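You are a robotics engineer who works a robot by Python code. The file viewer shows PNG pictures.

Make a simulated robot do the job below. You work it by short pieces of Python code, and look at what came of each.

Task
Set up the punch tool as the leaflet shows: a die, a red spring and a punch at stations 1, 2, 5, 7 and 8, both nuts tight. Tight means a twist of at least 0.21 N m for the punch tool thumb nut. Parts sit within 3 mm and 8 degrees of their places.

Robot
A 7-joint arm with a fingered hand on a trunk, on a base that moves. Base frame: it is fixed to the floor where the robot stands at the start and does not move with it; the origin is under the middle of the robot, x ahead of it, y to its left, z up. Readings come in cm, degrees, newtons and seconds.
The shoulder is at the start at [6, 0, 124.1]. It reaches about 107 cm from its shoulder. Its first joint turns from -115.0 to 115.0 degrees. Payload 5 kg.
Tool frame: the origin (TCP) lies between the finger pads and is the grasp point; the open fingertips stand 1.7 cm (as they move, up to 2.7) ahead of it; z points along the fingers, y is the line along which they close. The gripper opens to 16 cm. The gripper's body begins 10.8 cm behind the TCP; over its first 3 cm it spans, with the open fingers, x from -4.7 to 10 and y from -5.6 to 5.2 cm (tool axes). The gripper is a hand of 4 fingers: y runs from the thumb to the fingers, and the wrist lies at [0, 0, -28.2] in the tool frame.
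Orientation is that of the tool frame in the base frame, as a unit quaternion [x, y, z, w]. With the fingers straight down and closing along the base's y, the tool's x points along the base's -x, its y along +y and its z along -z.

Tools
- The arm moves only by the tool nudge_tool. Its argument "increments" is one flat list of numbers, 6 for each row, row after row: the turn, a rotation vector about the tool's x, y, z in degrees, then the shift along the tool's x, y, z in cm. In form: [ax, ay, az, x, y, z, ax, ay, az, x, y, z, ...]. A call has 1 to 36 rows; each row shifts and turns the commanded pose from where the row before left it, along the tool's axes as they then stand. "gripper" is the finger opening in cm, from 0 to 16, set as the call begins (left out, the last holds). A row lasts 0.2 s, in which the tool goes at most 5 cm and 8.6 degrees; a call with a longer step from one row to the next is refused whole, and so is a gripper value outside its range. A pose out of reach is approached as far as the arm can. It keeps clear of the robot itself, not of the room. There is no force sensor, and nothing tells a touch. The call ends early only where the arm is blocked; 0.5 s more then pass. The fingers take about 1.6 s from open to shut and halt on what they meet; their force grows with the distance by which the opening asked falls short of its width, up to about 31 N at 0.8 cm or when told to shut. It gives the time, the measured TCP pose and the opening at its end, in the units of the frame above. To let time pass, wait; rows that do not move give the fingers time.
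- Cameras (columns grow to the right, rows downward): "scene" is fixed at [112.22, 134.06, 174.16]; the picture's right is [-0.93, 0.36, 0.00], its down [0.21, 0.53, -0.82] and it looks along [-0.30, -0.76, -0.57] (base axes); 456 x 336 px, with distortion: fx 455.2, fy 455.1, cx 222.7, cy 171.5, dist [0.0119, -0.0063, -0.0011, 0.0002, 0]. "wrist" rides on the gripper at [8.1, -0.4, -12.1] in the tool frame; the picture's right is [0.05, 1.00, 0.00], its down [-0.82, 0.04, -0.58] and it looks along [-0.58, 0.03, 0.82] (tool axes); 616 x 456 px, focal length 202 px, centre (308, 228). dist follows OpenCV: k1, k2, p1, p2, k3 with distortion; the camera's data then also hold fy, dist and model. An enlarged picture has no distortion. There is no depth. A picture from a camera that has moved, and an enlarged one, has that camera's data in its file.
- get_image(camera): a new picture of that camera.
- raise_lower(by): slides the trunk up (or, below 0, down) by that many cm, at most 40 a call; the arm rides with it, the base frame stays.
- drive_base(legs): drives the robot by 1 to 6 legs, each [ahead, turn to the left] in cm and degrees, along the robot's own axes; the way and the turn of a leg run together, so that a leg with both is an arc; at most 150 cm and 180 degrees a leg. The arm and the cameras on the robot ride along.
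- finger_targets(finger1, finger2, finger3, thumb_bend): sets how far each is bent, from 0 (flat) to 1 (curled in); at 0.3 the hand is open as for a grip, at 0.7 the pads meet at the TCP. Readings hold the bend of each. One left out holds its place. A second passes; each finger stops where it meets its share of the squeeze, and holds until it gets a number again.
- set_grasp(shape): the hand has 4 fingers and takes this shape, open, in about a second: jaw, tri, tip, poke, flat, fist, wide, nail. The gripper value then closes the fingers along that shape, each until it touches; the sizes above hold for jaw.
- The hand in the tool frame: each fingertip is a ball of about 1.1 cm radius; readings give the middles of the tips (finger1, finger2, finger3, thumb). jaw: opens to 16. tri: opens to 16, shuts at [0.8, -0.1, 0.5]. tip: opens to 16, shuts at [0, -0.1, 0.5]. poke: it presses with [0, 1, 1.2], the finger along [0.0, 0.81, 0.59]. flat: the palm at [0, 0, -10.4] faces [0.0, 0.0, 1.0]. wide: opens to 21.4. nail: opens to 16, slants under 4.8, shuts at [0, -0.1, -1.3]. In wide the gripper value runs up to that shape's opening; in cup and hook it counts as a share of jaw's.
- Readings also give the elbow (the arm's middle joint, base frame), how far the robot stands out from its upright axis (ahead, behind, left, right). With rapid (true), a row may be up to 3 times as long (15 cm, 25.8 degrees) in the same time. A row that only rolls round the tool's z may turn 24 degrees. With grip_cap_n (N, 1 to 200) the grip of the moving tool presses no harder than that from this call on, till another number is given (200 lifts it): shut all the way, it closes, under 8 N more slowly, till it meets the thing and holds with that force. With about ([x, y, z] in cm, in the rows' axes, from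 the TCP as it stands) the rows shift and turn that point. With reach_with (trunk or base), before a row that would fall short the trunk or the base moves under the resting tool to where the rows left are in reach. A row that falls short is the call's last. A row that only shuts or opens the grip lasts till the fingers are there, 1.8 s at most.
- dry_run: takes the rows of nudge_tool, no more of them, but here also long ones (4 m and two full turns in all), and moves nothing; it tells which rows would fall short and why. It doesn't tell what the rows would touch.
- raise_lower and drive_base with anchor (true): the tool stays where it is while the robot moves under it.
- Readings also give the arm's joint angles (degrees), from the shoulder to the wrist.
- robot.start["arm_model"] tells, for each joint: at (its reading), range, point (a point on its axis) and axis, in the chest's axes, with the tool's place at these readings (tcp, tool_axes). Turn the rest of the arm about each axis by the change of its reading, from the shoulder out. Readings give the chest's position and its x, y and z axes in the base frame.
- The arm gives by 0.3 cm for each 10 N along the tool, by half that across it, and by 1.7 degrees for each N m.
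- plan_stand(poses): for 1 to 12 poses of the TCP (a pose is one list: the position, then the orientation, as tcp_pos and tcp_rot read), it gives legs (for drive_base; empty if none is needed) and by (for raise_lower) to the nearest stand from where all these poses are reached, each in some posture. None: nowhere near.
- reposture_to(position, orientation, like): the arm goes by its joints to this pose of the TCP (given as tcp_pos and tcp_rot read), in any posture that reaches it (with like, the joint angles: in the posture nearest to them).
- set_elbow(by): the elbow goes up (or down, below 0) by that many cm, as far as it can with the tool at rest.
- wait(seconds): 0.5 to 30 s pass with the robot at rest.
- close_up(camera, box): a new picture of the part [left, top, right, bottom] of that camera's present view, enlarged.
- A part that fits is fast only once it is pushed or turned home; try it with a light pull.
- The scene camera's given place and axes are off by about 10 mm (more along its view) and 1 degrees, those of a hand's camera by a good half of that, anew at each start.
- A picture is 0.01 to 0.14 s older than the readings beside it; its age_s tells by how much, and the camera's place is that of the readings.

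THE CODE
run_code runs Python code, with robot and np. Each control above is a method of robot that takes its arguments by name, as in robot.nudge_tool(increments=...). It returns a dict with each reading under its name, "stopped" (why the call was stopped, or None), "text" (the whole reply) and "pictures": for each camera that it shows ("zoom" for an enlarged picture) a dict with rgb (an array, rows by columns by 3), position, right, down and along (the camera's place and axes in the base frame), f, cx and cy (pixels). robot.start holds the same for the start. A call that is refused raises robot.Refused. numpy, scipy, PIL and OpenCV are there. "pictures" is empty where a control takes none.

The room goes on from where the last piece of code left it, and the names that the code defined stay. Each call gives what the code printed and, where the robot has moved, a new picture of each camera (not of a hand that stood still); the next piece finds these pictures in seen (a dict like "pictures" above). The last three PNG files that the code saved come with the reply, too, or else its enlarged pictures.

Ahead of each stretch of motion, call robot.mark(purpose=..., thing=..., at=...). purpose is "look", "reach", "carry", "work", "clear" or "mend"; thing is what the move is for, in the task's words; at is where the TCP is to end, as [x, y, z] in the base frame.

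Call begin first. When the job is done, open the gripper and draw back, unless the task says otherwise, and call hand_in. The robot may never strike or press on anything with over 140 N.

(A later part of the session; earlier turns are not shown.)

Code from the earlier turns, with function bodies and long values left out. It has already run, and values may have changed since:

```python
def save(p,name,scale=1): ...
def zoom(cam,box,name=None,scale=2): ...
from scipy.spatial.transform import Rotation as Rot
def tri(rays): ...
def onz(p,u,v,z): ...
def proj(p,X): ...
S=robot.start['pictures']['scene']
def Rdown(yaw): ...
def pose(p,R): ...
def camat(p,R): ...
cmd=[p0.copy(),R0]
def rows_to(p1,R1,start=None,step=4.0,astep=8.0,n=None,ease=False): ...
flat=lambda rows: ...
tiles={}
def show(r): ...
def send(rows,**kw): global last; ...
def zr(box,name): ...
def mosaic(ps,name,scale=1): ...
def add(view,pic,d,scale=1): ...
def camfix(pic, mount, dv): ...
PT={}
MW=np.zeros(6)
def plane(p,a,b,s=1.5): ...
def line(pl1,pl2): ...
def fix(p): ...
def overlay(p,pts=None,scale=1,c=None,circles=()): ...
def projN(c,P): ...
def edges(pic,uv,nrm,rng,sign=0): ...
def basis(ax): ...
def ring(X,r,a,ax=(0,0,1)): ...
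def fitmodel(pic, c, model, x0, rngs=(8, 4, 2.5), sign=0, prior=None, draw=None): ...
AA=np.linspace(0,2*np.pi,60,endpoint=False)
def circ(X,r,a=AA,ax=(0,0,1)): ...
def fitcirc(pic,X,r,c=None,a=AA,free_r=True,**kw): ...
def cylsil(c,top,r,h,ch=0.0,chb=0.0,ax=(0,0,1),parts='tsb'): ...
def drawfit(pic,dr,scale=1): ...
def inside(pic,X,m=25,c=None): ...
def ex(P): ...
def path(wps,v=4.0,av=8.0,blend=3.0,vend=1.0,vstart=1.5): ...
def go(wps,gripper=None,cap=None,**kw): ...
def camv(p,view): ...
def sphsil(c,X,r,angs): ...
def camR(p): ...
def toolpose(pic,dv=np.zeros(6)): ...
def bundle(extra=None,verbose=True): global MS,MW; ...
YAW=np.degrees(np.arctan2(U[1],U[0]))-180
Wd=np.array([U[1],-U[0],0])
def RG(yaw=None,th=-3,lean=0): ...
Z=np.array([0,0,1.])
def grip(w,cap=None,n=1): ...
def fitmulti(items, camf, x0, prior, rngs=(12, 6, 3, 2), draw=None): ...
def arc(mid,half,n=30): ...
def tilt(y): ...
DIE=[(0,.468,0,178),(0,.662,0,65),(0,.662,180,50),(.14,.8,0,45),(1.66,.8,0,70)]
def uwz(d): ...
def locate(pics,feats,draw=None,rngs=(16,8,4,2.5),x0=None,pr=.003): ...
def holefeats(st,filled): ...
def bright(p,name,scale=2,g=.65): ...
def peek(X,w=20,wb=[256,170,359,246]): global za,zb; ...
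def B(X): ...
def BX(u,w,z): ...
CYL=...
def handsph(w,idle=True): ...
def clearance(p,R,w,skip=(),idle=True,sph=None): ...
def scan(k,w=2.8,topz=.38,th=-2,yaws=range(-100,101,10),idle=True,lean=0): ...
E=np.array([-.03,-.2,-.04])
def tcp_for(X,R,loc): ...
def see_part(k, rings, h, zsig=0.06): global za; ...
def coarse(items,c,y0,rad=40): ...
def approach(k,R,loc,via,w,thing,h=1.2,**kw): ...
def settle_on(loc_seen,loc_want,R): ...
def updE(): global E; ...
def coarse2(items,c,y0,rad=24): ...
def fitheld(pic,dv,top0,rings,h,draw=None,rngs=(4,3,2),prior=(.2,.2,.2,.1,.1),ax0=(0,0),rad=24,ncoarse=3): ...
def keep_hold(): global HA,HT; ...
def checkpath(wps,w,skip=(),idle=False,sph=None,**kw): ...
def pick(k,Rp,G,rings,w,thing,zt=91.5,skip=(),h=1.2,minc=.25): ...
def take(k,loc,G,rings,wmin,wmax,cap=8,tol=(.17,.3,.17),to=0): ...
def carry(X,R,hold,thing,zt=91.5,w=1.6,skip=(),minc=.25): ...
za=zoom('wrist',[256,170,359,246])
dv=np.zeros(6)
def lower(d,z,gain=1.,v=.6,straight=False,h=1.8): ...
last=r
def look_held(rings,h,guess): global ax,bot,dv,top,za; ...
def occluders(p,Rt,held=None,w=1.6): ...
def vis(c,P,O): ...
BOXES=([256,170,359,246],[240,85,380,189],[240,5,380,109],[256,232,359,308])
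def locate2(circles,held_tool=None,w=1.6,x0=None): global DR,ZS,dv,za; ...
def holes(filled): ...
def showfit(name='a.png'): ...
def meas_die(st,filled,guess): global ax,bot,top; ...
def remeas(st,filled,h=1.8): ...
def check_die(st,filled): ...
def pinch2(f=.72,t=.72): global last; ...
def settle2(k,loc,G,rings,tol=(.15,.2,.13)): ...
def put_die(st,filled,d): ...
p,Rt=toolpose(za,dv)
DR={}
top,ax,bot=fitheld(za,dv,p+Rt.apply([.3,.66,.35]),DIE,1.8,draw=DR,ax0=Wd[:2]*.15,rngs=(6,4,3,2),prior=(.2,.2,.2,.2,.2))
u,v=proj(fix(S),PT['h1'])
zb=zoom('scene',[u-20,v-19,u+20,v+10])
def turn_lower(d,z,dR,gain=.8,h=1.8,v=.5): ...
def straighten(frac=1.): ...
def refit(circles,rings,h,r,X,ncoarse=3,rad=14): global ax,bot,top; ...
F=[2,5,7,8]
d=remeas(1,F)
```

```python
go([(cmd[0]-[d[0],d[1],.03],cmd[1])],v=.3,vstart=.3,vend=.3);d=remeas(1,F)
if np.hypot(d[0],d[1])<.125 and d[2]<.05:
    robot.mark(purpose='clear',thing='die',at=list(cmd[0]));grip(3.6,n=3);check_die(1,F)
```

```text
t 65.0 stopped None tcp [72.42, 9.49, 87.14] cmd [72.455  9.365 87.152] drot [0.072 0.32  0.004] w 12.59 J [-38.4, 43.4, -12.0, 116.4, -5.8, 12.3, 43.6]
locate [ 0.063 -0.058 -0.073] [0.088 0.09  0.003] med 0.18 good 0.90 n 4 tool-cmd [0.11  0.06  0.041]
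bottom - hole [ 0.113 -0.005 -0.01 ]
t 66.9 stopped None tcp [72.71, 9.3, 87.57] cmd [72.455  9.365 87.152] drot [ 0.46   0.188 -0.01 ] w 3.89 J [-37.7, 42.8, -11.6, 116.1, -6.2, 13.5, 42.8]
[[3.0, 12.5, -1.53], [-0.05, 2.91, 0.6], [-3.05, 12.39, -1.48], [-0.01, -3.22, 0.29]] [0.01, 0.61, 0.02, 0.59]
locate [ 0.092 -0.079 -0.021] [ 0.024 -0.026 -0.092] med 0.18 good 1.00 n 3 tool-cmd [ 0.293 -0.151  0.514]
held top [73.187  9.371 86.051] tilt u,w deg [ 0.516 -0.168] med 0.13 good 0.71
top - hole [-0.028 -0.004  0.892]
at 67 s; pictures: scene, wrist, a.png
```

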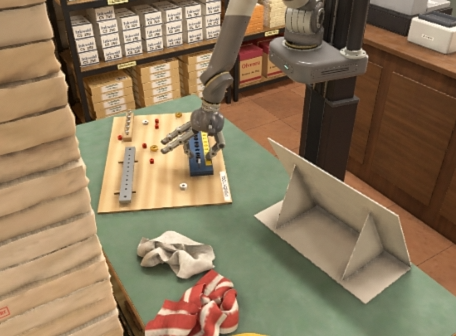

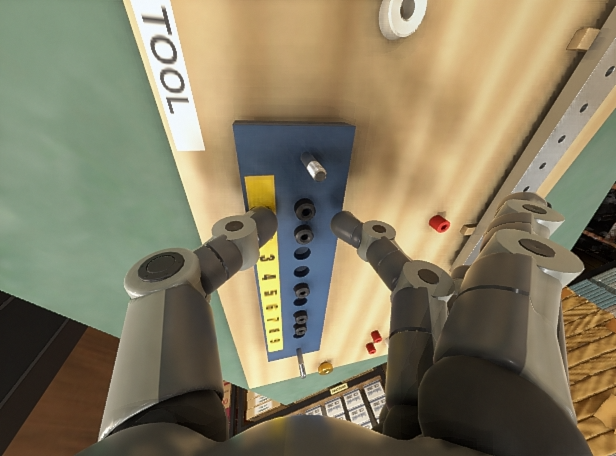

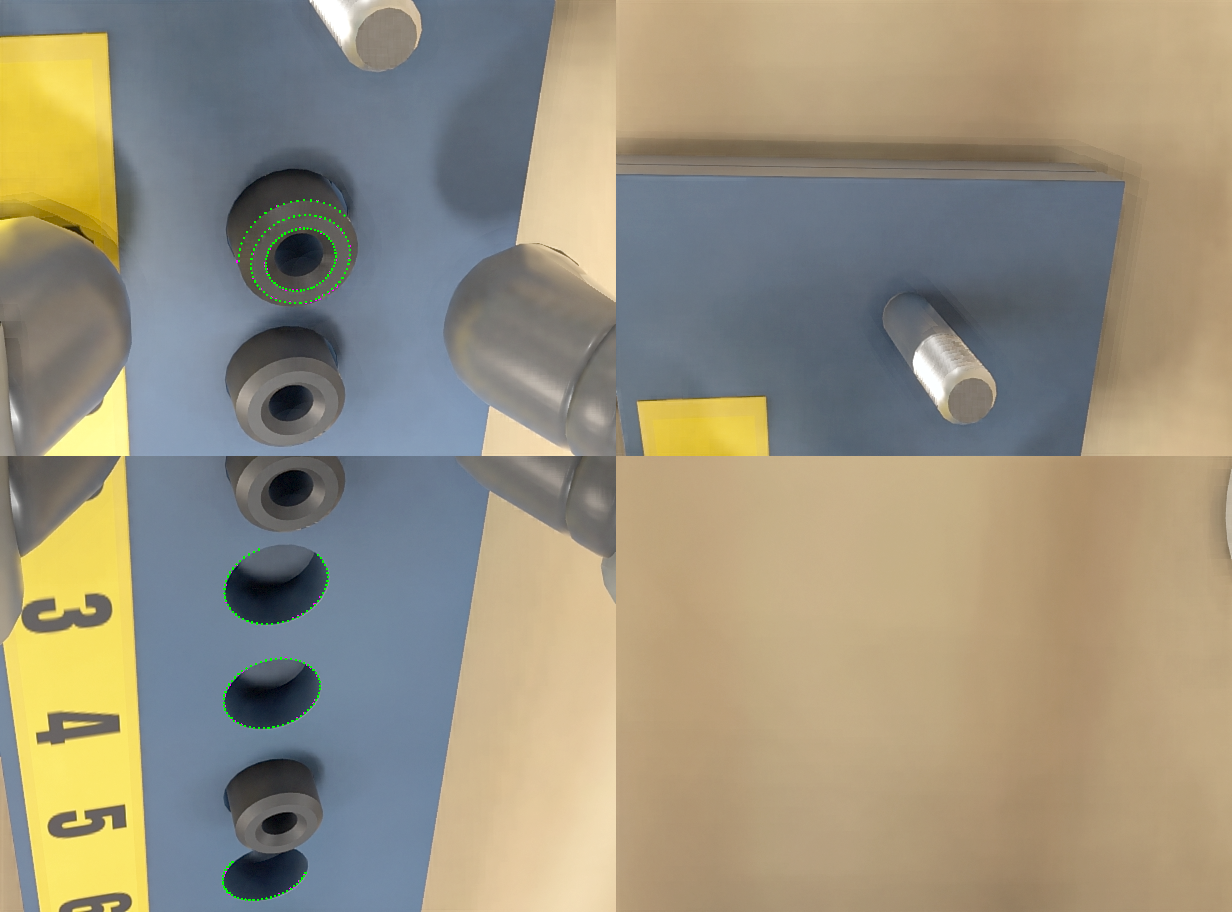

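```python
ZH=PT['h5'][2]
def seg(A,Bp,n=30):
    A=np.array(A);Bp=np.array(Bp);t=np.linspace(0,1,n)[:,None];return A+(Bp-A)*t,np.tile((Bp-A)/np.linalg.norm(Bp-A),(n,1))
c1=camfix(ZS[1],MW,dv);c0=camfix(ZS[0],MW,dv);c3=camfix(ZS[3],MW,dv)
print('end',fitmodel(ZS[1],c1,lambda y:seg(BX(y[0],-3,ZH),BX(y[1],3,ZH)),[16,16],rngs=(5,3,2)))
print('far side',fitmodel(ZS[1],c1,lambda y:seg(BX(15.8,y[0],ZH),BX(11.5,y[1],ZH)),[3.35,3.35],rngs=(8,4,2)))
print('far side',fitmodel(ZS[3],c3,lambda y:seg(BX(6,y[0],ZH),BX(-2,y[1],ZH)),[3.35,3.35],rngs=(8,4,2)))
print(B(onz(c1,508,181.5,ZH)),B(onz(c1,149.5,397,ZH)),B(onz(c1,22,400,ZH)))
for zz in(88.7,88.8,88.9):
    X,rr,e,q=fitcirc(ZS[0],BX(14,0,zz),.27,c=c0,rngs=(8,4,2));print(B(X),rr,e,q)
t=tiles['w2'][3];c=camv(t,'w2');dr=[]
X,rr,e,q=fitcirc(t,PT['spcB'],.45,c=c,rngs=(4,2),draw=dr);print('spacer hole',X,rr,e,q)
zs=zoom('wrist',[375,0,445,52]);bright(zs,'b.png',1.5)
bright(overlay(ZS[0],{},1.5,c=c0,circles=[(BX(14,0,88.8),.27)]),'a.png',1)
scan('spcB',3.6,.5,-.5,range(-60,61,10));scan('spcA',3.6,.5,-.5,range(-90,91,10))
```

```text
end (array([16.034, 16.037]), 0.10840016608511545, 1.0)
far side (array([3.407, 3.405]), 0.034081375098755674, 0.9666666666666667)
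far side (array([3.407, 3.405]), 0.09021280703633264, 1.0)
[16.023  3.391 85.157] [12.782 -2.297 85.157] [12.81  -4.292 85.157]
[13.949  0.068 88.7  ] 0.30212255253166564 0.12313547126731128 0.9333333333333333
[13.987  0.036 88.8  ] 0.29923396709199623 0.12138691704915106 0.9333333333333333
[14.026  0.004 88.9  ] 0.2963854501648933 0.12445713734939708 0.9333333333333333
spacer hole [81.971 19.456 84.24 ] 0.4443524724132264 0.08643047265366358 1.0
spcB -60:3.3blue -50:4.6blue -40:4.2strip -30:3.4strip -20:3.0strip -10:2.9strip 0:3.2strip 10:2.9strip 20:3.0strip 30:2.7blue 40:2.1blue 50:1.7blue 60:1.4blue
spcA -90:1.9rack -80:0.6rack -70:-0.1rack -60:-1.1rack -50:-0.6rack -40:0.1rack -30:-0.7rack -20:-1.1rack -10:-0.8p2 0:-0.7sp1 10:-0.7sp1 20:-1.1rack 30:-1.2p4 40:-1.1rack 50:-1.1p5 60:-1.1rack 70:-1.2p4 80:-0.9rack 90:0.8rack
at 67 s; pictures: b.png, a.png
```

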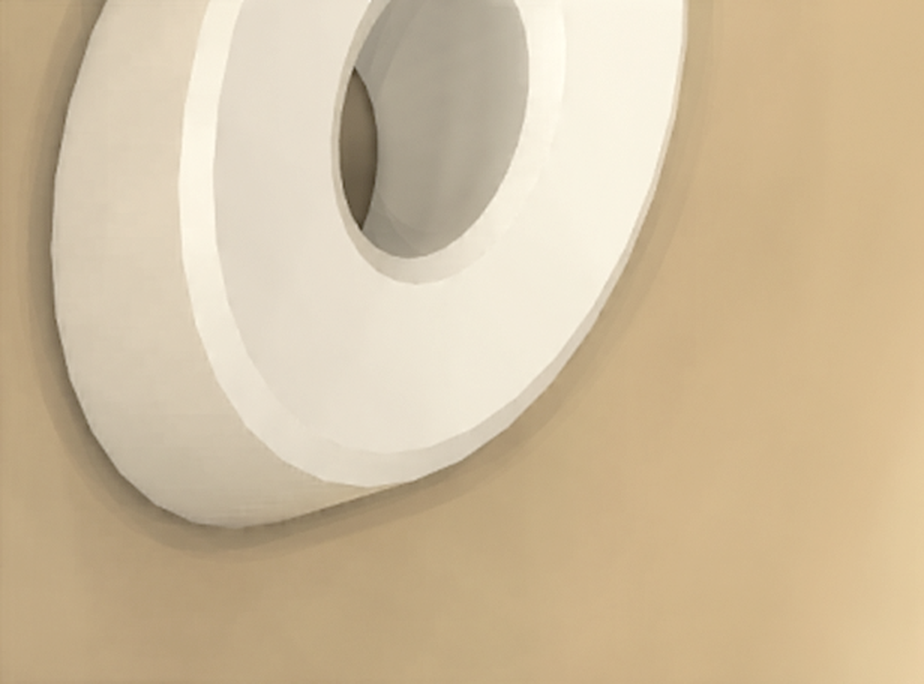

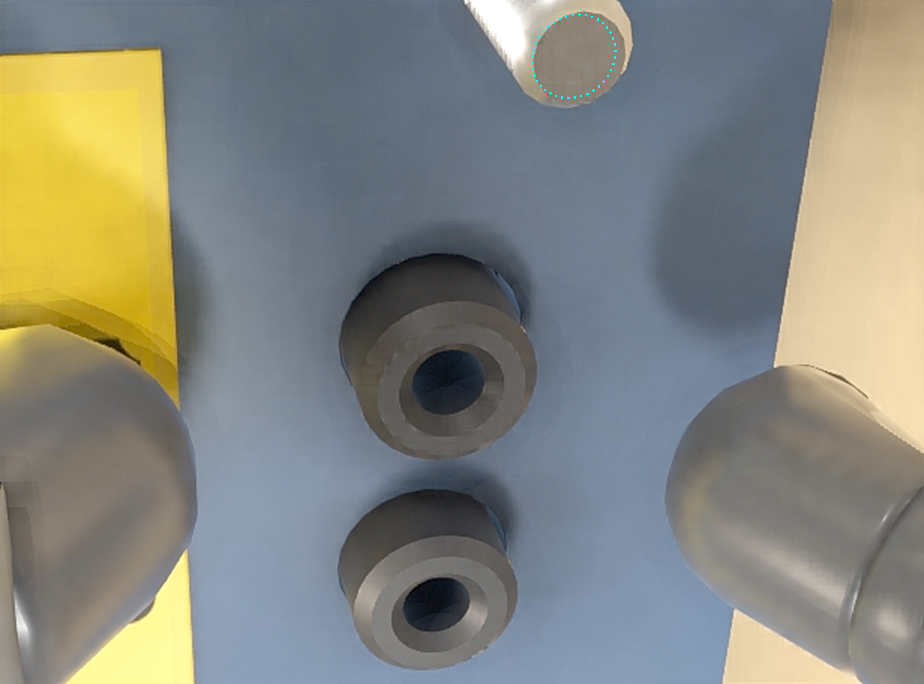

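```python
ZST=ZH+3.7;PT['studL']=BX(14,0,ZST);PT['studR']=BX(-14,0,ZST);CYL['studL'][0]=PT['studL'];CYL['studR'][0]=PT['studR']
SPC=[(.08,.44,180,80),(0,.52,0,178),(.08,1.2,180,75),(1.15,1.2,0,70),(0,1.12,0,70),(.08,1.2,0,60)]
GS=np.array([0,-.05,.5]);Rp=RG(YAW,-.5)
_updE=updE
def updE():
    global E
    _updE();E=np.clip(E,-.15,.15)*.6;return E
loc=pick('spcB',Rp,GS,SPC,3.7,'spacer',zt=92.2,skip=('blue','d1'))
```

```text
path clearance (1.39, 'studL', 2) every row is in reach
t 69.0 stopped None tcp [81.96, 19.72, 85.89] cmd [81.929 19.534 85.85 ] drot [-0.003 -0.098  0.13 ] w 3.56 J [-31.0, 59.6, -3.4, 77.7, -9.2, 49.5, 27.2]
spcB seen-known [-0.026  0.125  0.036] in tool [-0.153 -0.036  1.6  ] med 0.89 good 0.49 tool-cmd [0.223 0.033 0.025]
at 69 s; pictures: scene, wrist, a.png
```

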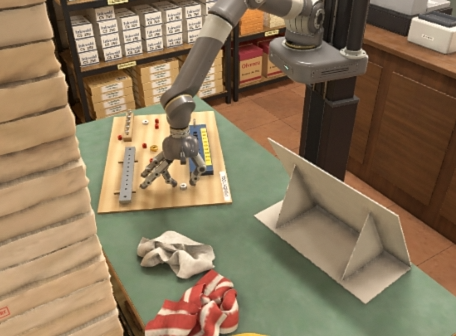

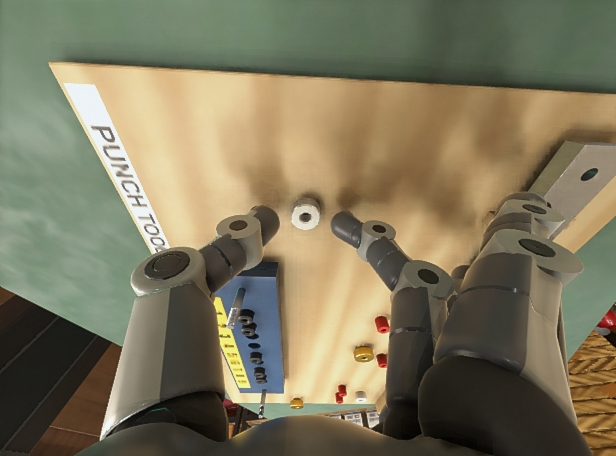

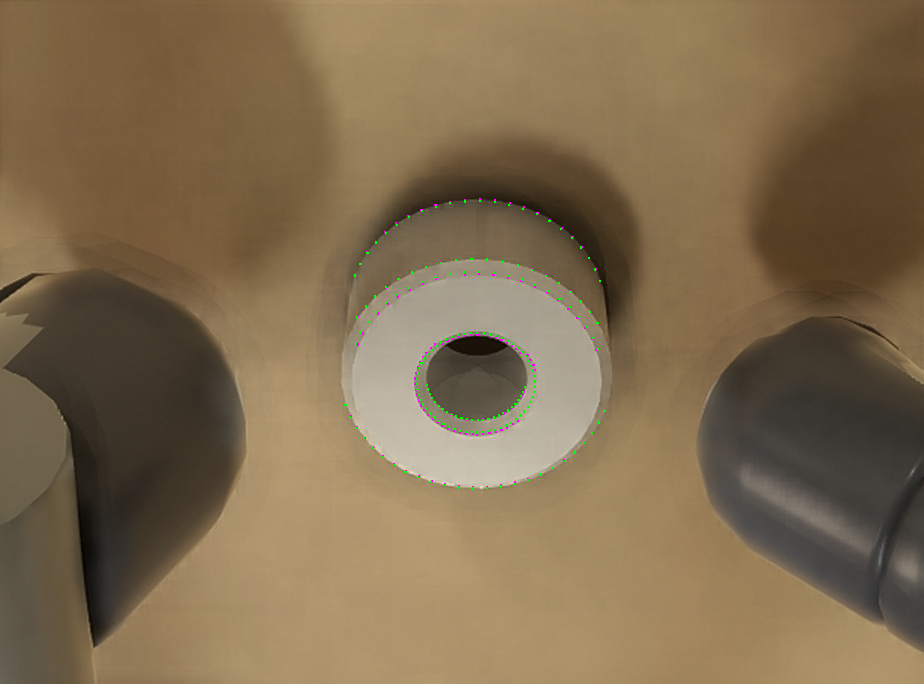

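```python
def calib(pic,c,X0,ringf,par0,prior,rngs=(4,3,2),zs=.1):
    d=c['position']-X0;a0=np.arctan2(d[1],d[0]);n=len(ringf(par0));dr={}
    def mk(i):
        def f(y,c):
            dz,rad,m,hw=ringf(y[3:])[i];return circ(y[:3]-Z*dz,rad,a0+np.radians(m+np.linspace(-hw,hw,int(hw/3))))
        return f
    y,e,q=fitmulti([(pic,mk(i),0) for i in range(n)],lambda p,x:c,np.r_[X0,par0],np.r_[.3,.3,zs,prior],rngs=rngs,draw=dr)
    print(y,e,q);save(drawfit(pic,dr[id(pic)],2),'a.png');return y
p,Rt=toolpose(za)
rf=lambda q:[(q[0],q[1],180,80),(0,q[2],0,178),(q[3],1.197,180,100),(q[4],1.197,0,70),(0,q[5],0,178),(q[3],1.197,0,70)]
y=calib(za,fix(za),p+Rt.apply(loc),rf,[.09,.45,.54,.09,1.15,1.11],[.03,.03,.03,.03,.1,.03])
SPC=rf(y[3:]);loc=Rt.inv().apply(y[:3]-p);print(loc,y[:3]-PT['spcB'])
```

```text
[82.09  19.422 84.285  0.1    0.446  0.548  0.103  1.206  1.099] 0.10564277272664446 0.9147982062780269
[-0.155 -0.033  1.591] [ 0.116 -0.06   0.045]
at 69 s; pictures: a.png
```

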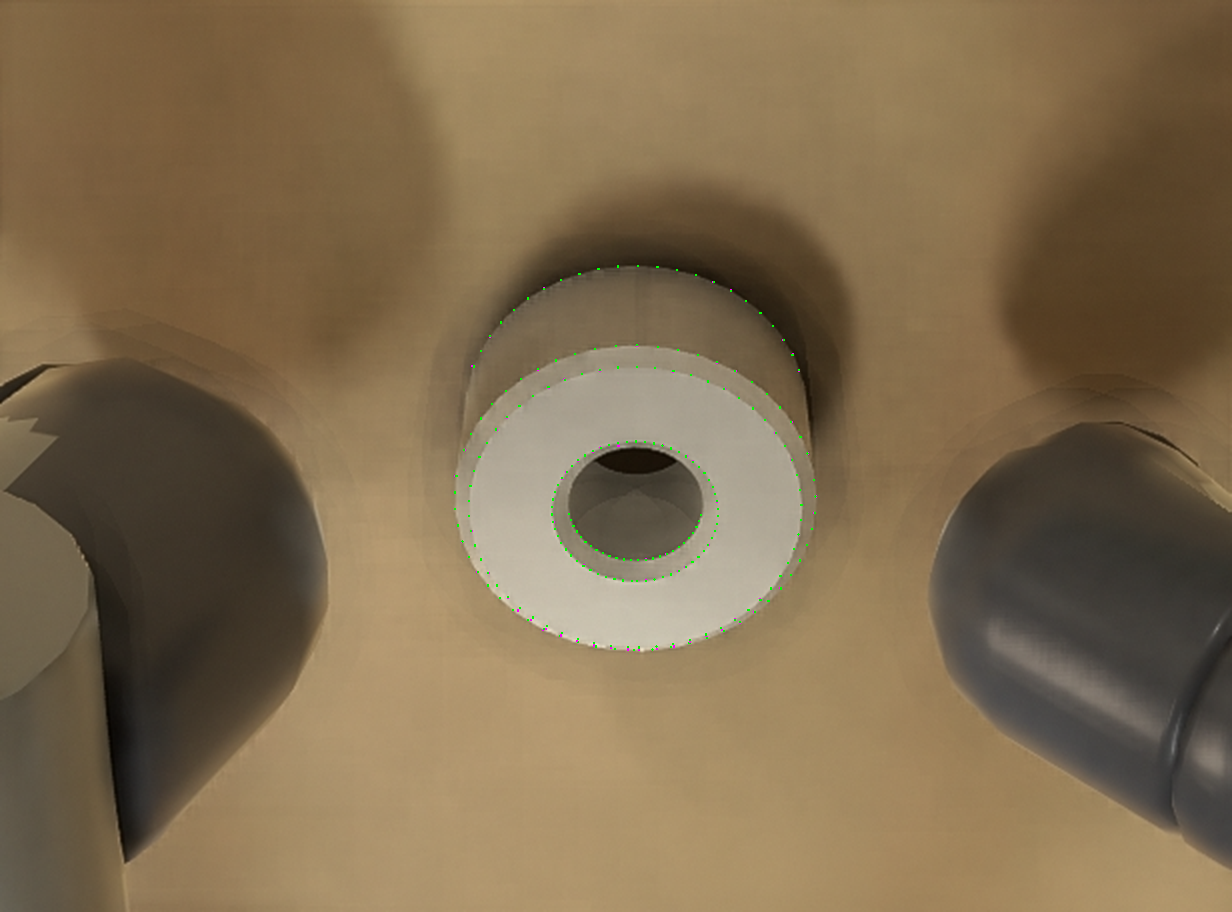

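```python
SPC=[(.1,.447,180,80),(0,.548,0,178),(.1,1.197,180,100),(1.2,1.197,0,70),(0,1.098,0,178),(.1,1.197,0,70)]
SPCH=[(.1,.447,180,80),(0,.548,0,178),(0,1.098,0,65),(0,1.098,180,55),(1.2,1.197,0,60),(.1,1.197,0,55)]
GS=np.array([0,-.05,.45]);loc=settle2('spcB',loc,GS,SPC,tol=(.15,.2,.1))
r=grip(0,8);g=look_held(SPCH,1.3,loc)
```

```text
t 69.7 stopped None tcp [81.95, 19.37, 84.88] cmd [81.92  19.408 84.71 ] drot [-0.073 -0.007  0.131] w 3.57 J [-30.7, 60.5, -3.2, 77.8, -8.8, 48.2, 27.3]
spcB seen-known [ 0.099 -0.054  0.038] in tool [ 0.201 -0.033  0.555] med 0.12 good 0.91 tool-cmd [ 0.004 -0.017  0.124]
t 70.1 stopped None tcp [81.95, 19.38, 84.86] cmd [81.971 19.55  84.631] drot [ 0.179  0.042 -0.03 ] w 3.61 J [-30.6, 60.7, -3.2, 77.6, -8.8, 48.5, 27.2]
spcB seen-known [-0.029 -0.008  0.103] in tool [ 0.205 -0.02   0.528] med 0.12 good 0.92 tool-cmd [-0.048 -0.295  0.24 ]
t 71.8 stopped None tcp [81.92, 19.62, 84.78] cmd [81.971 19.55  84.631] drot [ 0.409 -0.07   0.13 ] w 1.9 J [-30.6, 60.7, -3.1, 77.4, -8.8, 48.7, 27.1]
[[2.95, 11.35, -0.59], [-0.03, 1.58, 0.59], [-2.97, 11.3, -0.56], [0.06, -2.57, 0.4]] [0.11, 0.68, 0.12, 0.63]
held top [81.57  19.698 84.437] tilt u,w deg [2.499 4.873] med 0.67 good 0.42
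in tool [ 0.203 -0.357  0.372]
at 72 s; pictures: scene, wrist, a.png
```

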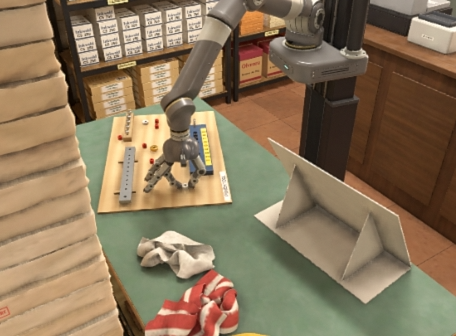

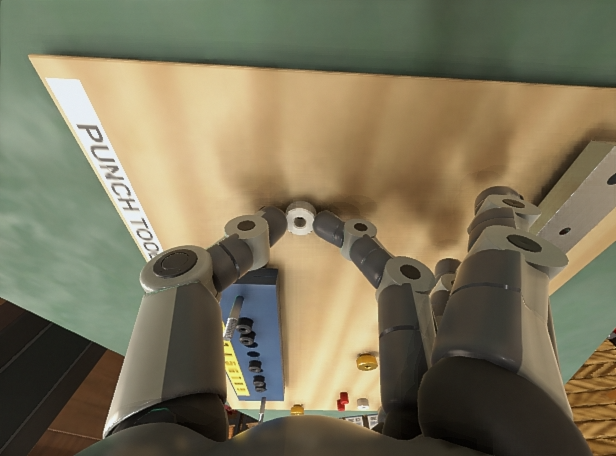

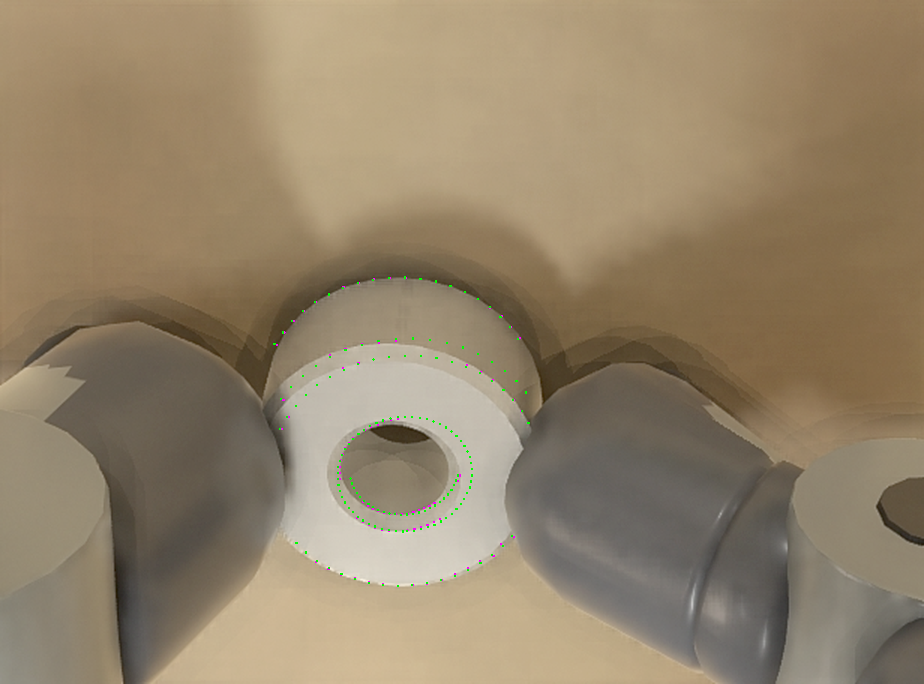

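```python
def fitheld2(pic,dv,guess,rings,h,draw,axs=((0,0),),rad=30,ncoarse=4):
    p,Rt=toolpose(pic,dv);best=None
    import io,contextlib
    for a in axs:
        dr={};buf=io.StringIO()
        with contextlib.redirect_stdout(buf): o=fitheld(pic,dv,p+Rt.apply(guess),rings,h,draw=dr,ax0=a,rad=rad,ncoarse=ncoarse,rngs=(6,4,3,2),prior=(.2,.2,.2,.15,.15))
        q=float(buf.getvalue().split()[-1])
        if best is None or q>best[0]: best=(q,o,dr,buf.getvalue())
    print(best[3].strip());draw.setdefault(id(pic),[]).extend(best[2][id(pic)]);return best[1]
def AXS(): 
    y=cmd[1].apply([0,1,0])[:2];return [(0,0),.1*y,-.1*y,.2*y,-.2*y]
def look_held(rings,h,guess):
    global za,dv,top,ax,bot
    za=zoom('wrist',[256,170,359,246]);dr={};dv=np.zeros(6);p,Rt=toolpose(za)
    top,ax,bot=fitheld2(za,dv,guess,rings,h,dr,AXS())
    g=Rt.inv().apply(top-p);print('in tool',g);bright(drawfit(za,dr[id(za)],1.5),'a.png',1);keep_hold();return g
g=look_held(SPCH,1.3,[.2,-.45,.45])
u,v=proj(fix(S),PT['spcB']);zb=zoom('scene',[u-20,v-17,u+20,v+12]);bright(zb,'b.png',1.5)
```

```text
held top [81.46  19.66  84.369] tilt u,w deg [ 0.039 -2.494] med 0.11 good 0.90
in tool [ 0.138 -0.454  0.44 ]
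at 72 s; pictures: a.png, b.png
```

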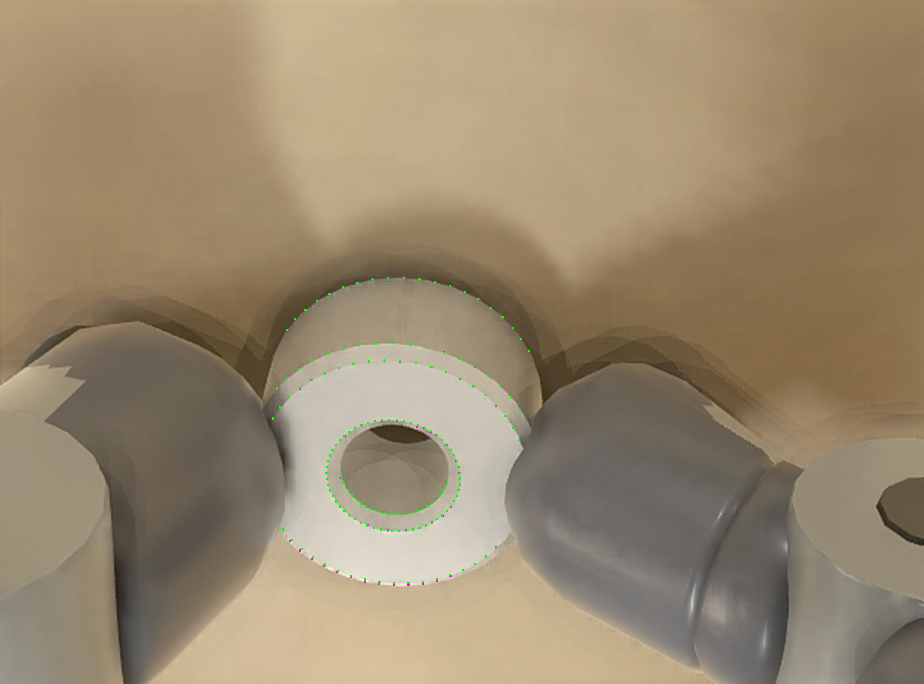

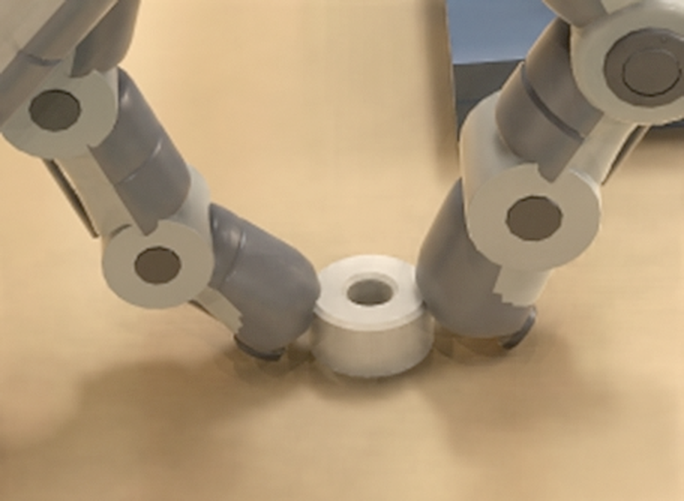

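```python
CYL.pop('spcB')
def bluesegs():
    return [(BX(-15.8,3.4,ZH),BX(15.8,3.4,ZH)),(BX(-15.8,-4.6,ZH),BX(15.8,-4.6,ZH)),(BX(16,-4.4,ZH),BX(16,3.2,ZH)),(BX(-16,-4.4,ZH),BX(-16,3.2,ZH))]
def locate2(circles,held_tool=None,w=1.6,segs=(),boxes=None,extraO=(),sph=None):
    global za,dv,DR,ZS
    ZS=[zoom('wrist',b) for b in (boxes or BOXES)];za=ZS[0];c=fix(za);p,Rt=toolpose(za);DR={}
    O=occluders(p,Rt,None if held_tool is None else (p+Rt.apply(held_tool[0]),Rt.apply(held_tool[1]),held_tool[2],held_tool[3]),w)+list(extraO)
    if sph: O+=[(p+Rt.apply(l),r+.2) for l,r in sph]
    items=[];inb=lambda pic,P:(lambda uv:(uv[:,0]>6)&(uv[:,0]<610)&(uv[:,1]>6)&(uv[:,1]<450)&((P-c['position'])@c['along']>2))(projN(fix(pic),P))
    for X,r in circles:
        P=ring(X,r,AA);m0=vis(c,P,[o for o in O if not(o[1]==.55 and np.hypot(*(o[0]-X)[:2])<.2)])
        for pic in ZS:
            m=m0&inb(pic,P)
            if m.sum()>8: items.append((pic,(lambda x,c,X=X,rad=r,a=AA[m]:circ(X,rad,a)),0))
    for A,Bp in segs:
        P,T=seg(A,Bp,int(np.linalg.norm(A-Bp)/.25));m0=vis(c,P,O)
        for pic in ZS:
            m=m0&inb(pic,P)
            if m.sum()>5: items.append((pic,(lambda x,c,P=P[m],T=T[m]:(P,T)),0))
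    best=None
    for rngs,x00 in (((18,9,5,2.5),np.r_[0,0,0,0,-.06,-.06]),((9,5,2.5),np.r_[0,0,0,0,-.08,-.08]),((25,14,7,4,2.5),np.zeros(6))):
        dr={};x,e,q=fitmulti(items,lambda p,x:camfix(p,MW,x),x00,np.array([.002]*3+[.2]*3),rngs=rngs,draw=dr)
        if best is None or q>best[2]: best=(x,e,q,dr)
        if q>.8: break
    dv,e,q,DR=best;p,Rt=toolpose(za,dv)
    print('locate',np.degrees(dv[:3]),dv[3:],'med %.2f good %.2f n %d'%(e,q,len(items)),'tool-cmd',p-cmd[0]);return p,Rt
BOX2=([256,170,359,246],[225,110,385,229],[215,150,395,283],[256,232,359,308])
FILLED=[1,2,5,7,8]
def refit(circles,rings,h,r,X,segs=(),boxes=None,axs=None,w=None,rad=24,fixed=False,**kw):
    global top,ax,bot
    p,Rt=locate2(circles,(HT,HA,h,r),w or 2*r,segs,boxes,**kw);a=Rt.apply(HA)
    if fixed:
        top=p+Rt.apply(HT);ax=a;bot=top-h*ax;DR.setdefault(id(za),[]).append((projN(camfix(za,MW,dv),ring(top,rings[1][1],AA,a)),np.zeros((0,2))))
    else: top,ax,bot=fitheld2(za,dv,HT,rings,h,DR,axs or [a[:2]/a[2]],rad=rad)
    d=bot-X;print('top in tool',Rt.inv().apply(top-p),'bottom - place (u,w,z)',uwz(d));showfit();keep_hold();return d
r=carry(PT['studL']+0.7*Z,RG(YAW,0.5),HT-1.3*HA,'spacer',zt=92.3,w=2.2,skip=('studL',))
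print(r['fingertips'])
d=refit(holes(FILLED)+[(PT['studL'],.3)],SPCH,1.3,1.2,PT['studL'],bluesegs(),BOX2,AXS(),rad=36)
```

```text
path clearance (3.57, 'strip', 0) every row is in reach
t 73.8 stopped None tcp [74.93, 13.08, 90.98] cmd [74.645 13.042 91.202] drot [ 0.003  0.097 -0.03 ] w 1.8 J [-28.0, 44.4, -2.8, 100.3, -6.7, 41.5, 25.6]
[[3.01, 9.52, 0.38], [-0.04, 1.62, 0.61], [-2.96, 9.56, 0.5], [0.05, -2.52, 0.47]]
locate [-0.001 -0.022  0.009] [ 0.007 -0.087 -0.02 ] med 0.15 good 0.99 n 15 tool-cmd [ 0.258 -0.146 -0.153]
held top [74.606 13.117 90.581] tilt u,w deg [-0.017 -0.707] med 0.10 good 0.91
top in tool [ 0.136 -0.339  0.471] bottom - place (u,w,z) [-0.041  0.414  0.424]
at 74 s; pictures: scene, wrist, a.png
```

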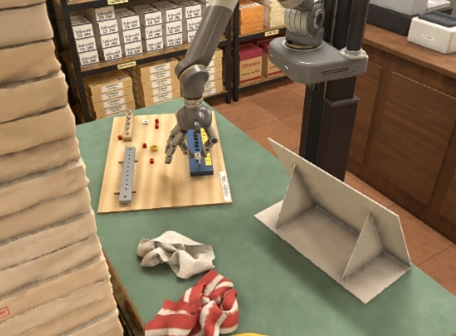

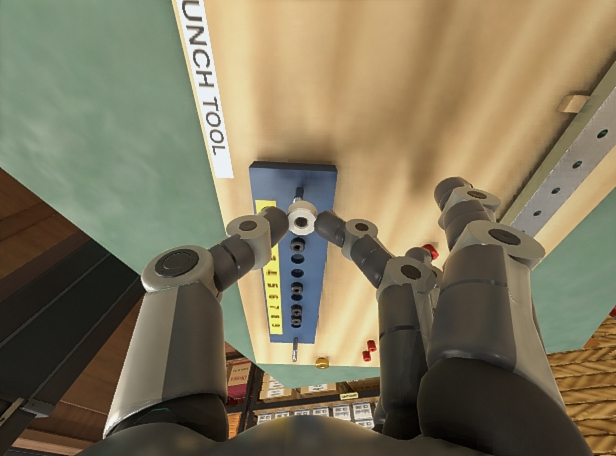

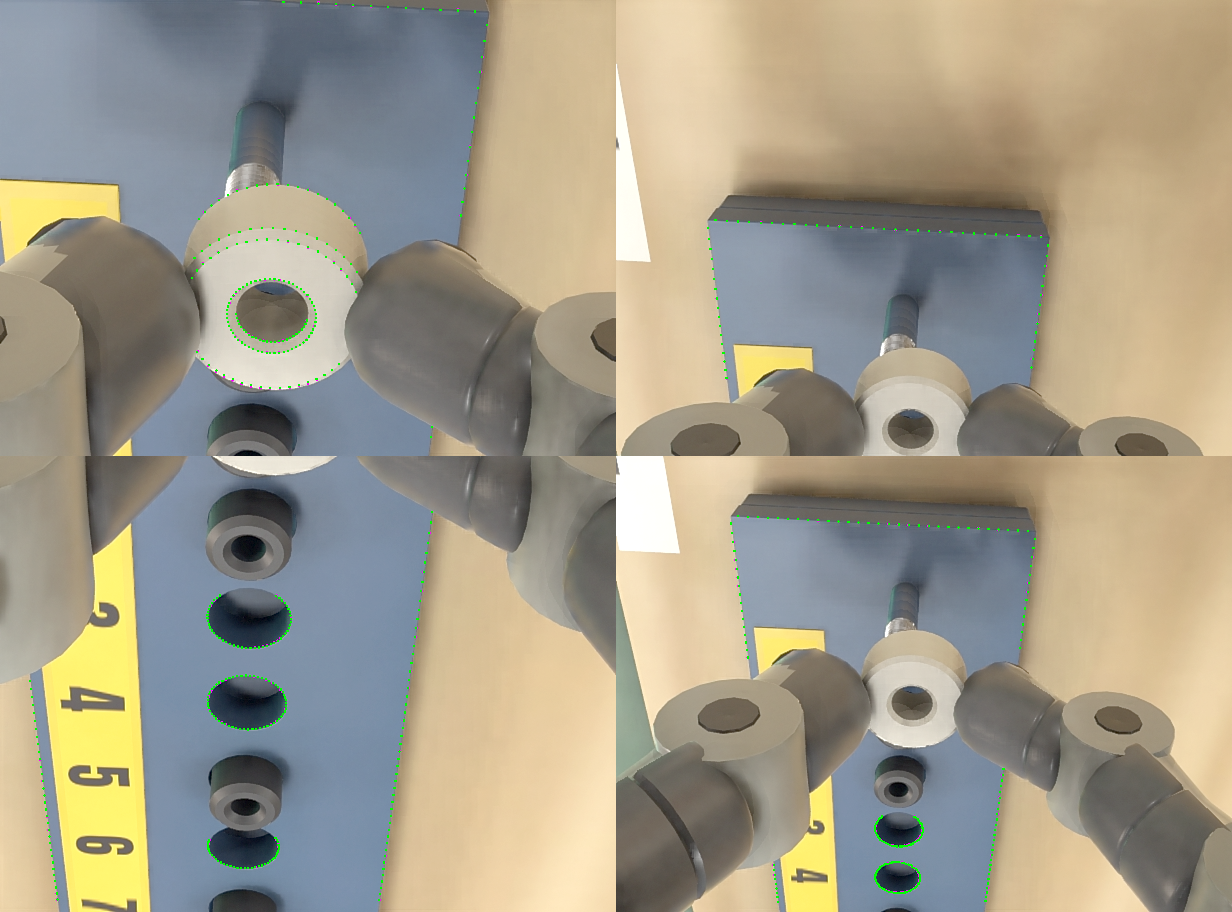

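```python
EM=np.array([.08,-.13,-.04])
def lower2(d,z,k=.6,v=.5,dR=None,h=None):
    err=toolpose(za,dv)[0]-cmd[0];t=cmd[0]-d+z*Z+k*np.clip(err-EM,-.25,.25);R1=cmd[1]
    if dR is not None: R1=dR*cmd[1];b=HT-h*HA;t=t+cmd[1].apply(b)-R1.apply(b)
    return go([(np.r_[t[:2],cmd[0][2]+.35*(t[2]-cmd[0][2])],R1),(t,R1)],vstart=v*.8,vend=v*.6,v=v,blend=.1,av=3)
lower2(d,.12)
d=refit(holes(FILLED),SPCH,1.3,1.2,PT['studL'],bluesegs(),BOX2,rad=10)
```

```text
t 74.5 stopped None tcp [74.48, 13.14, 90.74] cmd [74.362 13.18  90.83 ] drot [ 0.003  0.097 -0.03 ] w 1.8 J [-28.3, 44.5, -2.8, 100.7, -6.5, 40.9, 26.0]
locate [-0.049 -0.022 -0.035] [-0.006 -0.011 -0.093] med 0.15 good 0.98 n 15 tool-cmd [ 0.22  -0.112 -0.063]
held top [74.286 13.292 90.304] tilt u,w deg [ 0.065 -0.693] med 0.09 good 0.91
top in tool [ 0.14  -0.34   0.465] bottom - place (u,w,z) [0.043 0.059 0.147]
at 75 s; pictures: scene, wrist, a.png
```

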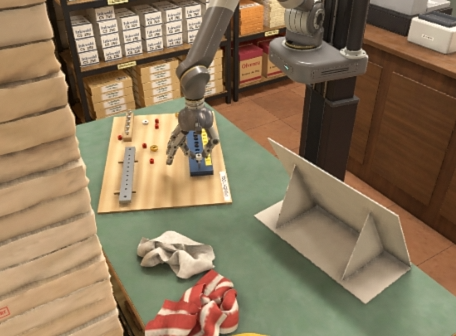

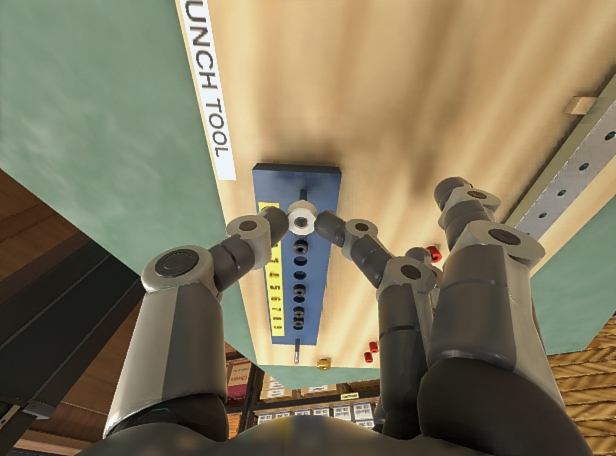

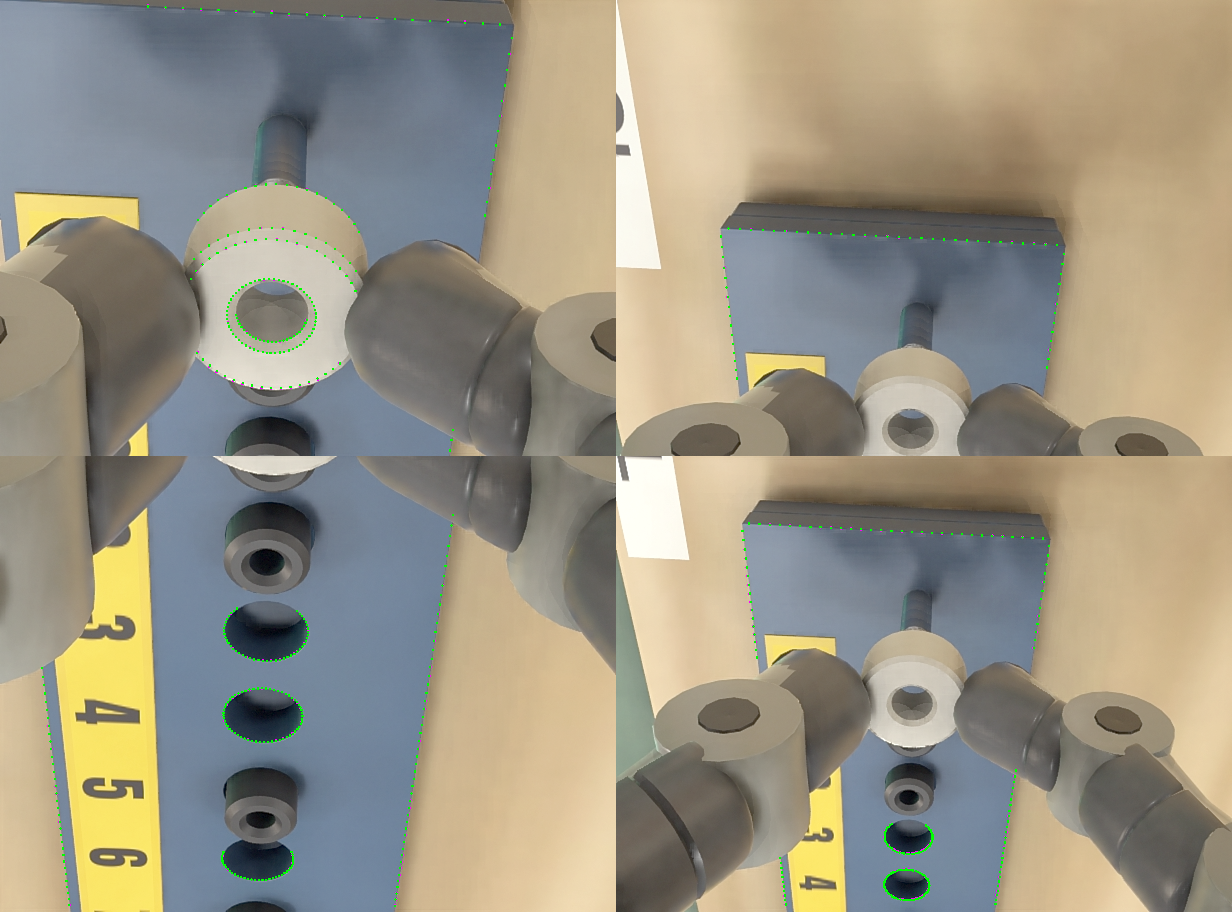

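```python
lower2(d,-1.0,k=.3,v=.4)
d=refit(holes(FILLED),SPCH,1.3,1.2,PT['studL'],bluesegs(),BOX2,rad=14)
```

```text
t 75.5 stopped None tcp [74.33, 13.17, 89.55] cmd [74.335 13.158 89.676] drot [-0.157  0.118 -0.031] w 1.81 J [-28.3, 45.7, -2.7, 100.7, -6.1, 39.4, 26.5]
locate [ 0.044  0.012 -0.062] [-0.099 -0.084 -0.079] med 0.16 good 0.98 n 15 tool-cmd [ 0.09  -0.056 -0.081]
held top [74.166 13.312 89.145] tilt u,w deg [-0.3  -0.89] med 0.12 good 0.91
top in tool [ 0.136 -0.302  0.451] bottom - place (u,w,z) [ 0.04  -0.057 -1.011]
at 75 s; pictures: scene, wrist, a.png
```

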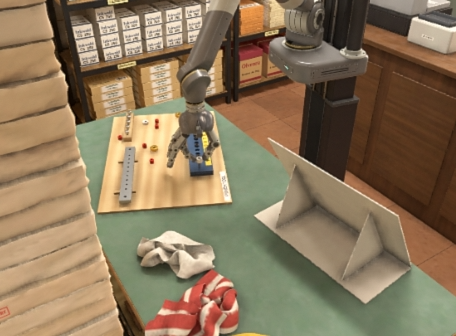

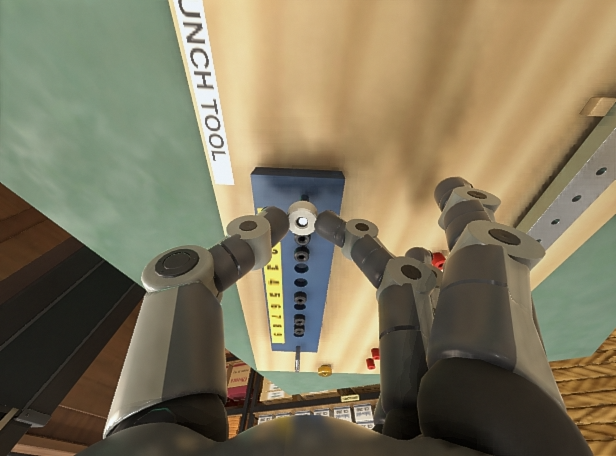

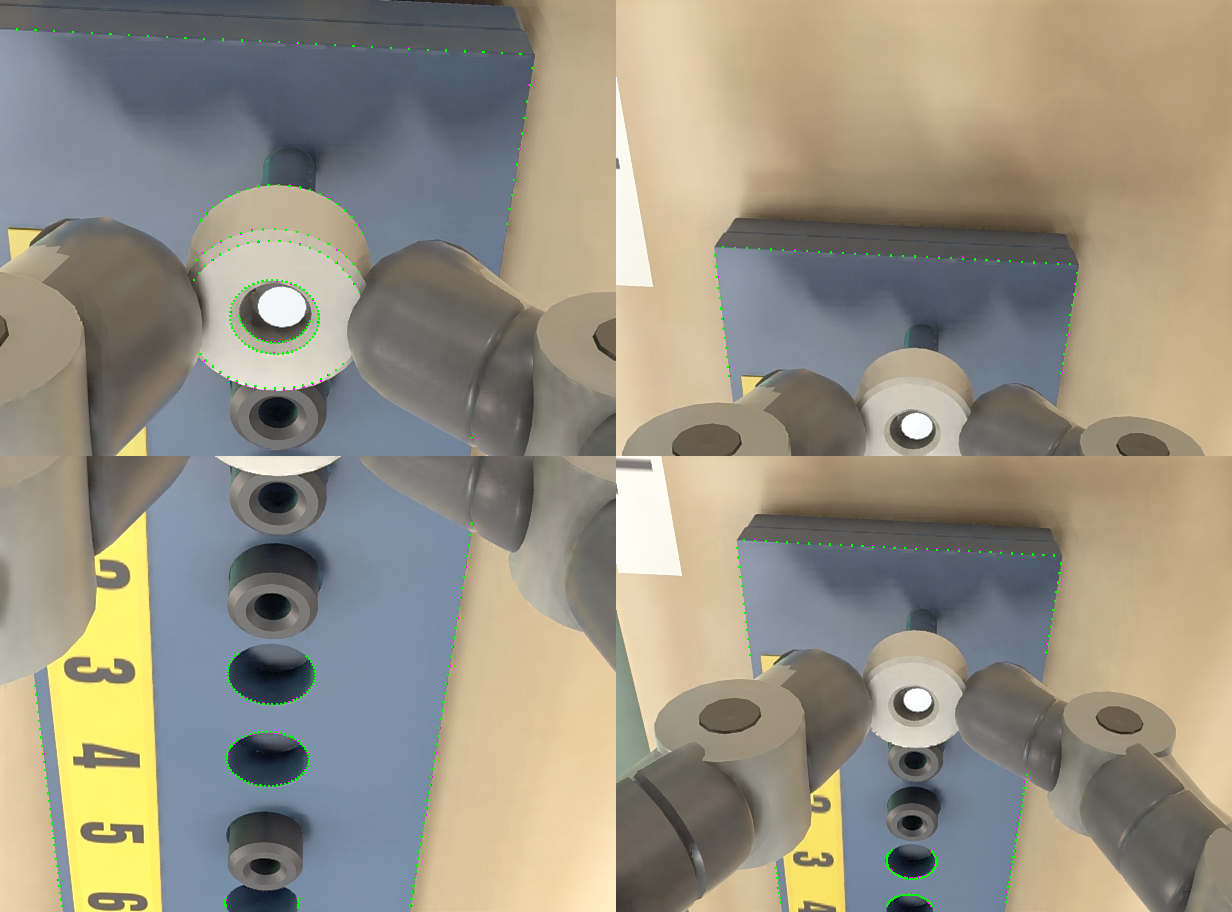

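```python
lower2(d,-3.52,k=0,v=1.0)
robot.mark(purpose='clear',thing='spacer',at=list(cmd[0]));grip(3.7)
p,Rt=locate2(holes(FILLED),None,3.7,bluesegs(),BOX2)
top,ax,bot=fitheld(za,dv,BX(14,0,ZH+1.3),[(0,1.098,0,150),(.1,1.197,0,70),(1.2,1.197,0,70)],1.3,draw=DR);print('spacer foot',B(bot),ZH);showfit('b.png')
CYL['sL']=[BX(14,0,ZH+1.3),1.2]
GS=np.array([0,-.15,.58]);Rp=RG(YAW-90,0)
if abs(bot[2]-ZH)<.15: loc=pick('spcA',Rp,GS,SPC,3.6,'spacer',zt=92.2,skip=('blue','studL','sL'))
```

```text
t 76.3 stopped None tcp [74.43, 13.14, 87.02] cmd [74.38  13.105 87.167] drot [ 0.073  0.006 -0.03 ] w 1.81 J [-28.0, 48.6, -2.4, 100.0, -5.3, 37.0, 26.9]
t 77.8 stopped None tcp [74.44, 13.02, 87.06] cmd [74.38  13.105 87.167] drot [ 0.003  0.097 -0.03 ] w 3.7 J [-28.0, 48.5, -2.5, 100.1, -5.2, 36.9, 26.9]
[[2.96, 11.99, -0.99], [-0.05, 2.96, 0.7], [-3.03, 12.29, -1.36], [0.0, -3.15, 0.41]] [0.05, 0.6, 0.03, 0.6]
locate [ 0.046 -0.002 -0.045] [ 0.085 -0.063 -0.13 ] med 0.20 good 0.97 n 12 tool-cmd [ 0.035 -0.182 -0.09 ]
held top [74.186 13.285 86.483] tilt u,w deg [-0.069 -0.056] med 0.12 good 0.91
spacer foot [14.013 -0.05  85.183] 85.15714285480178
path clearance (1.89, 'sp2', 15) every row is in reach
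t 81.5 stopped None tcp [83.35, -27.65, 85.79] cmd [ 83.317 -27.646  86.039] drot [ 0.099 -0.129  0.077] w 3.69 J [0.1, 58.4, -21.8, 86.0, 16.0, 48.2, 56.8]
spcA seen-known [-0.01  -0.015  0.023] in tool [ 0.108 -0.095  1.553] med 0.11 good 0.92 tool-cmd [-0.097  0.005 -0.222]
at 82 s; pictures: scene, wrist, b.png, a.png
```

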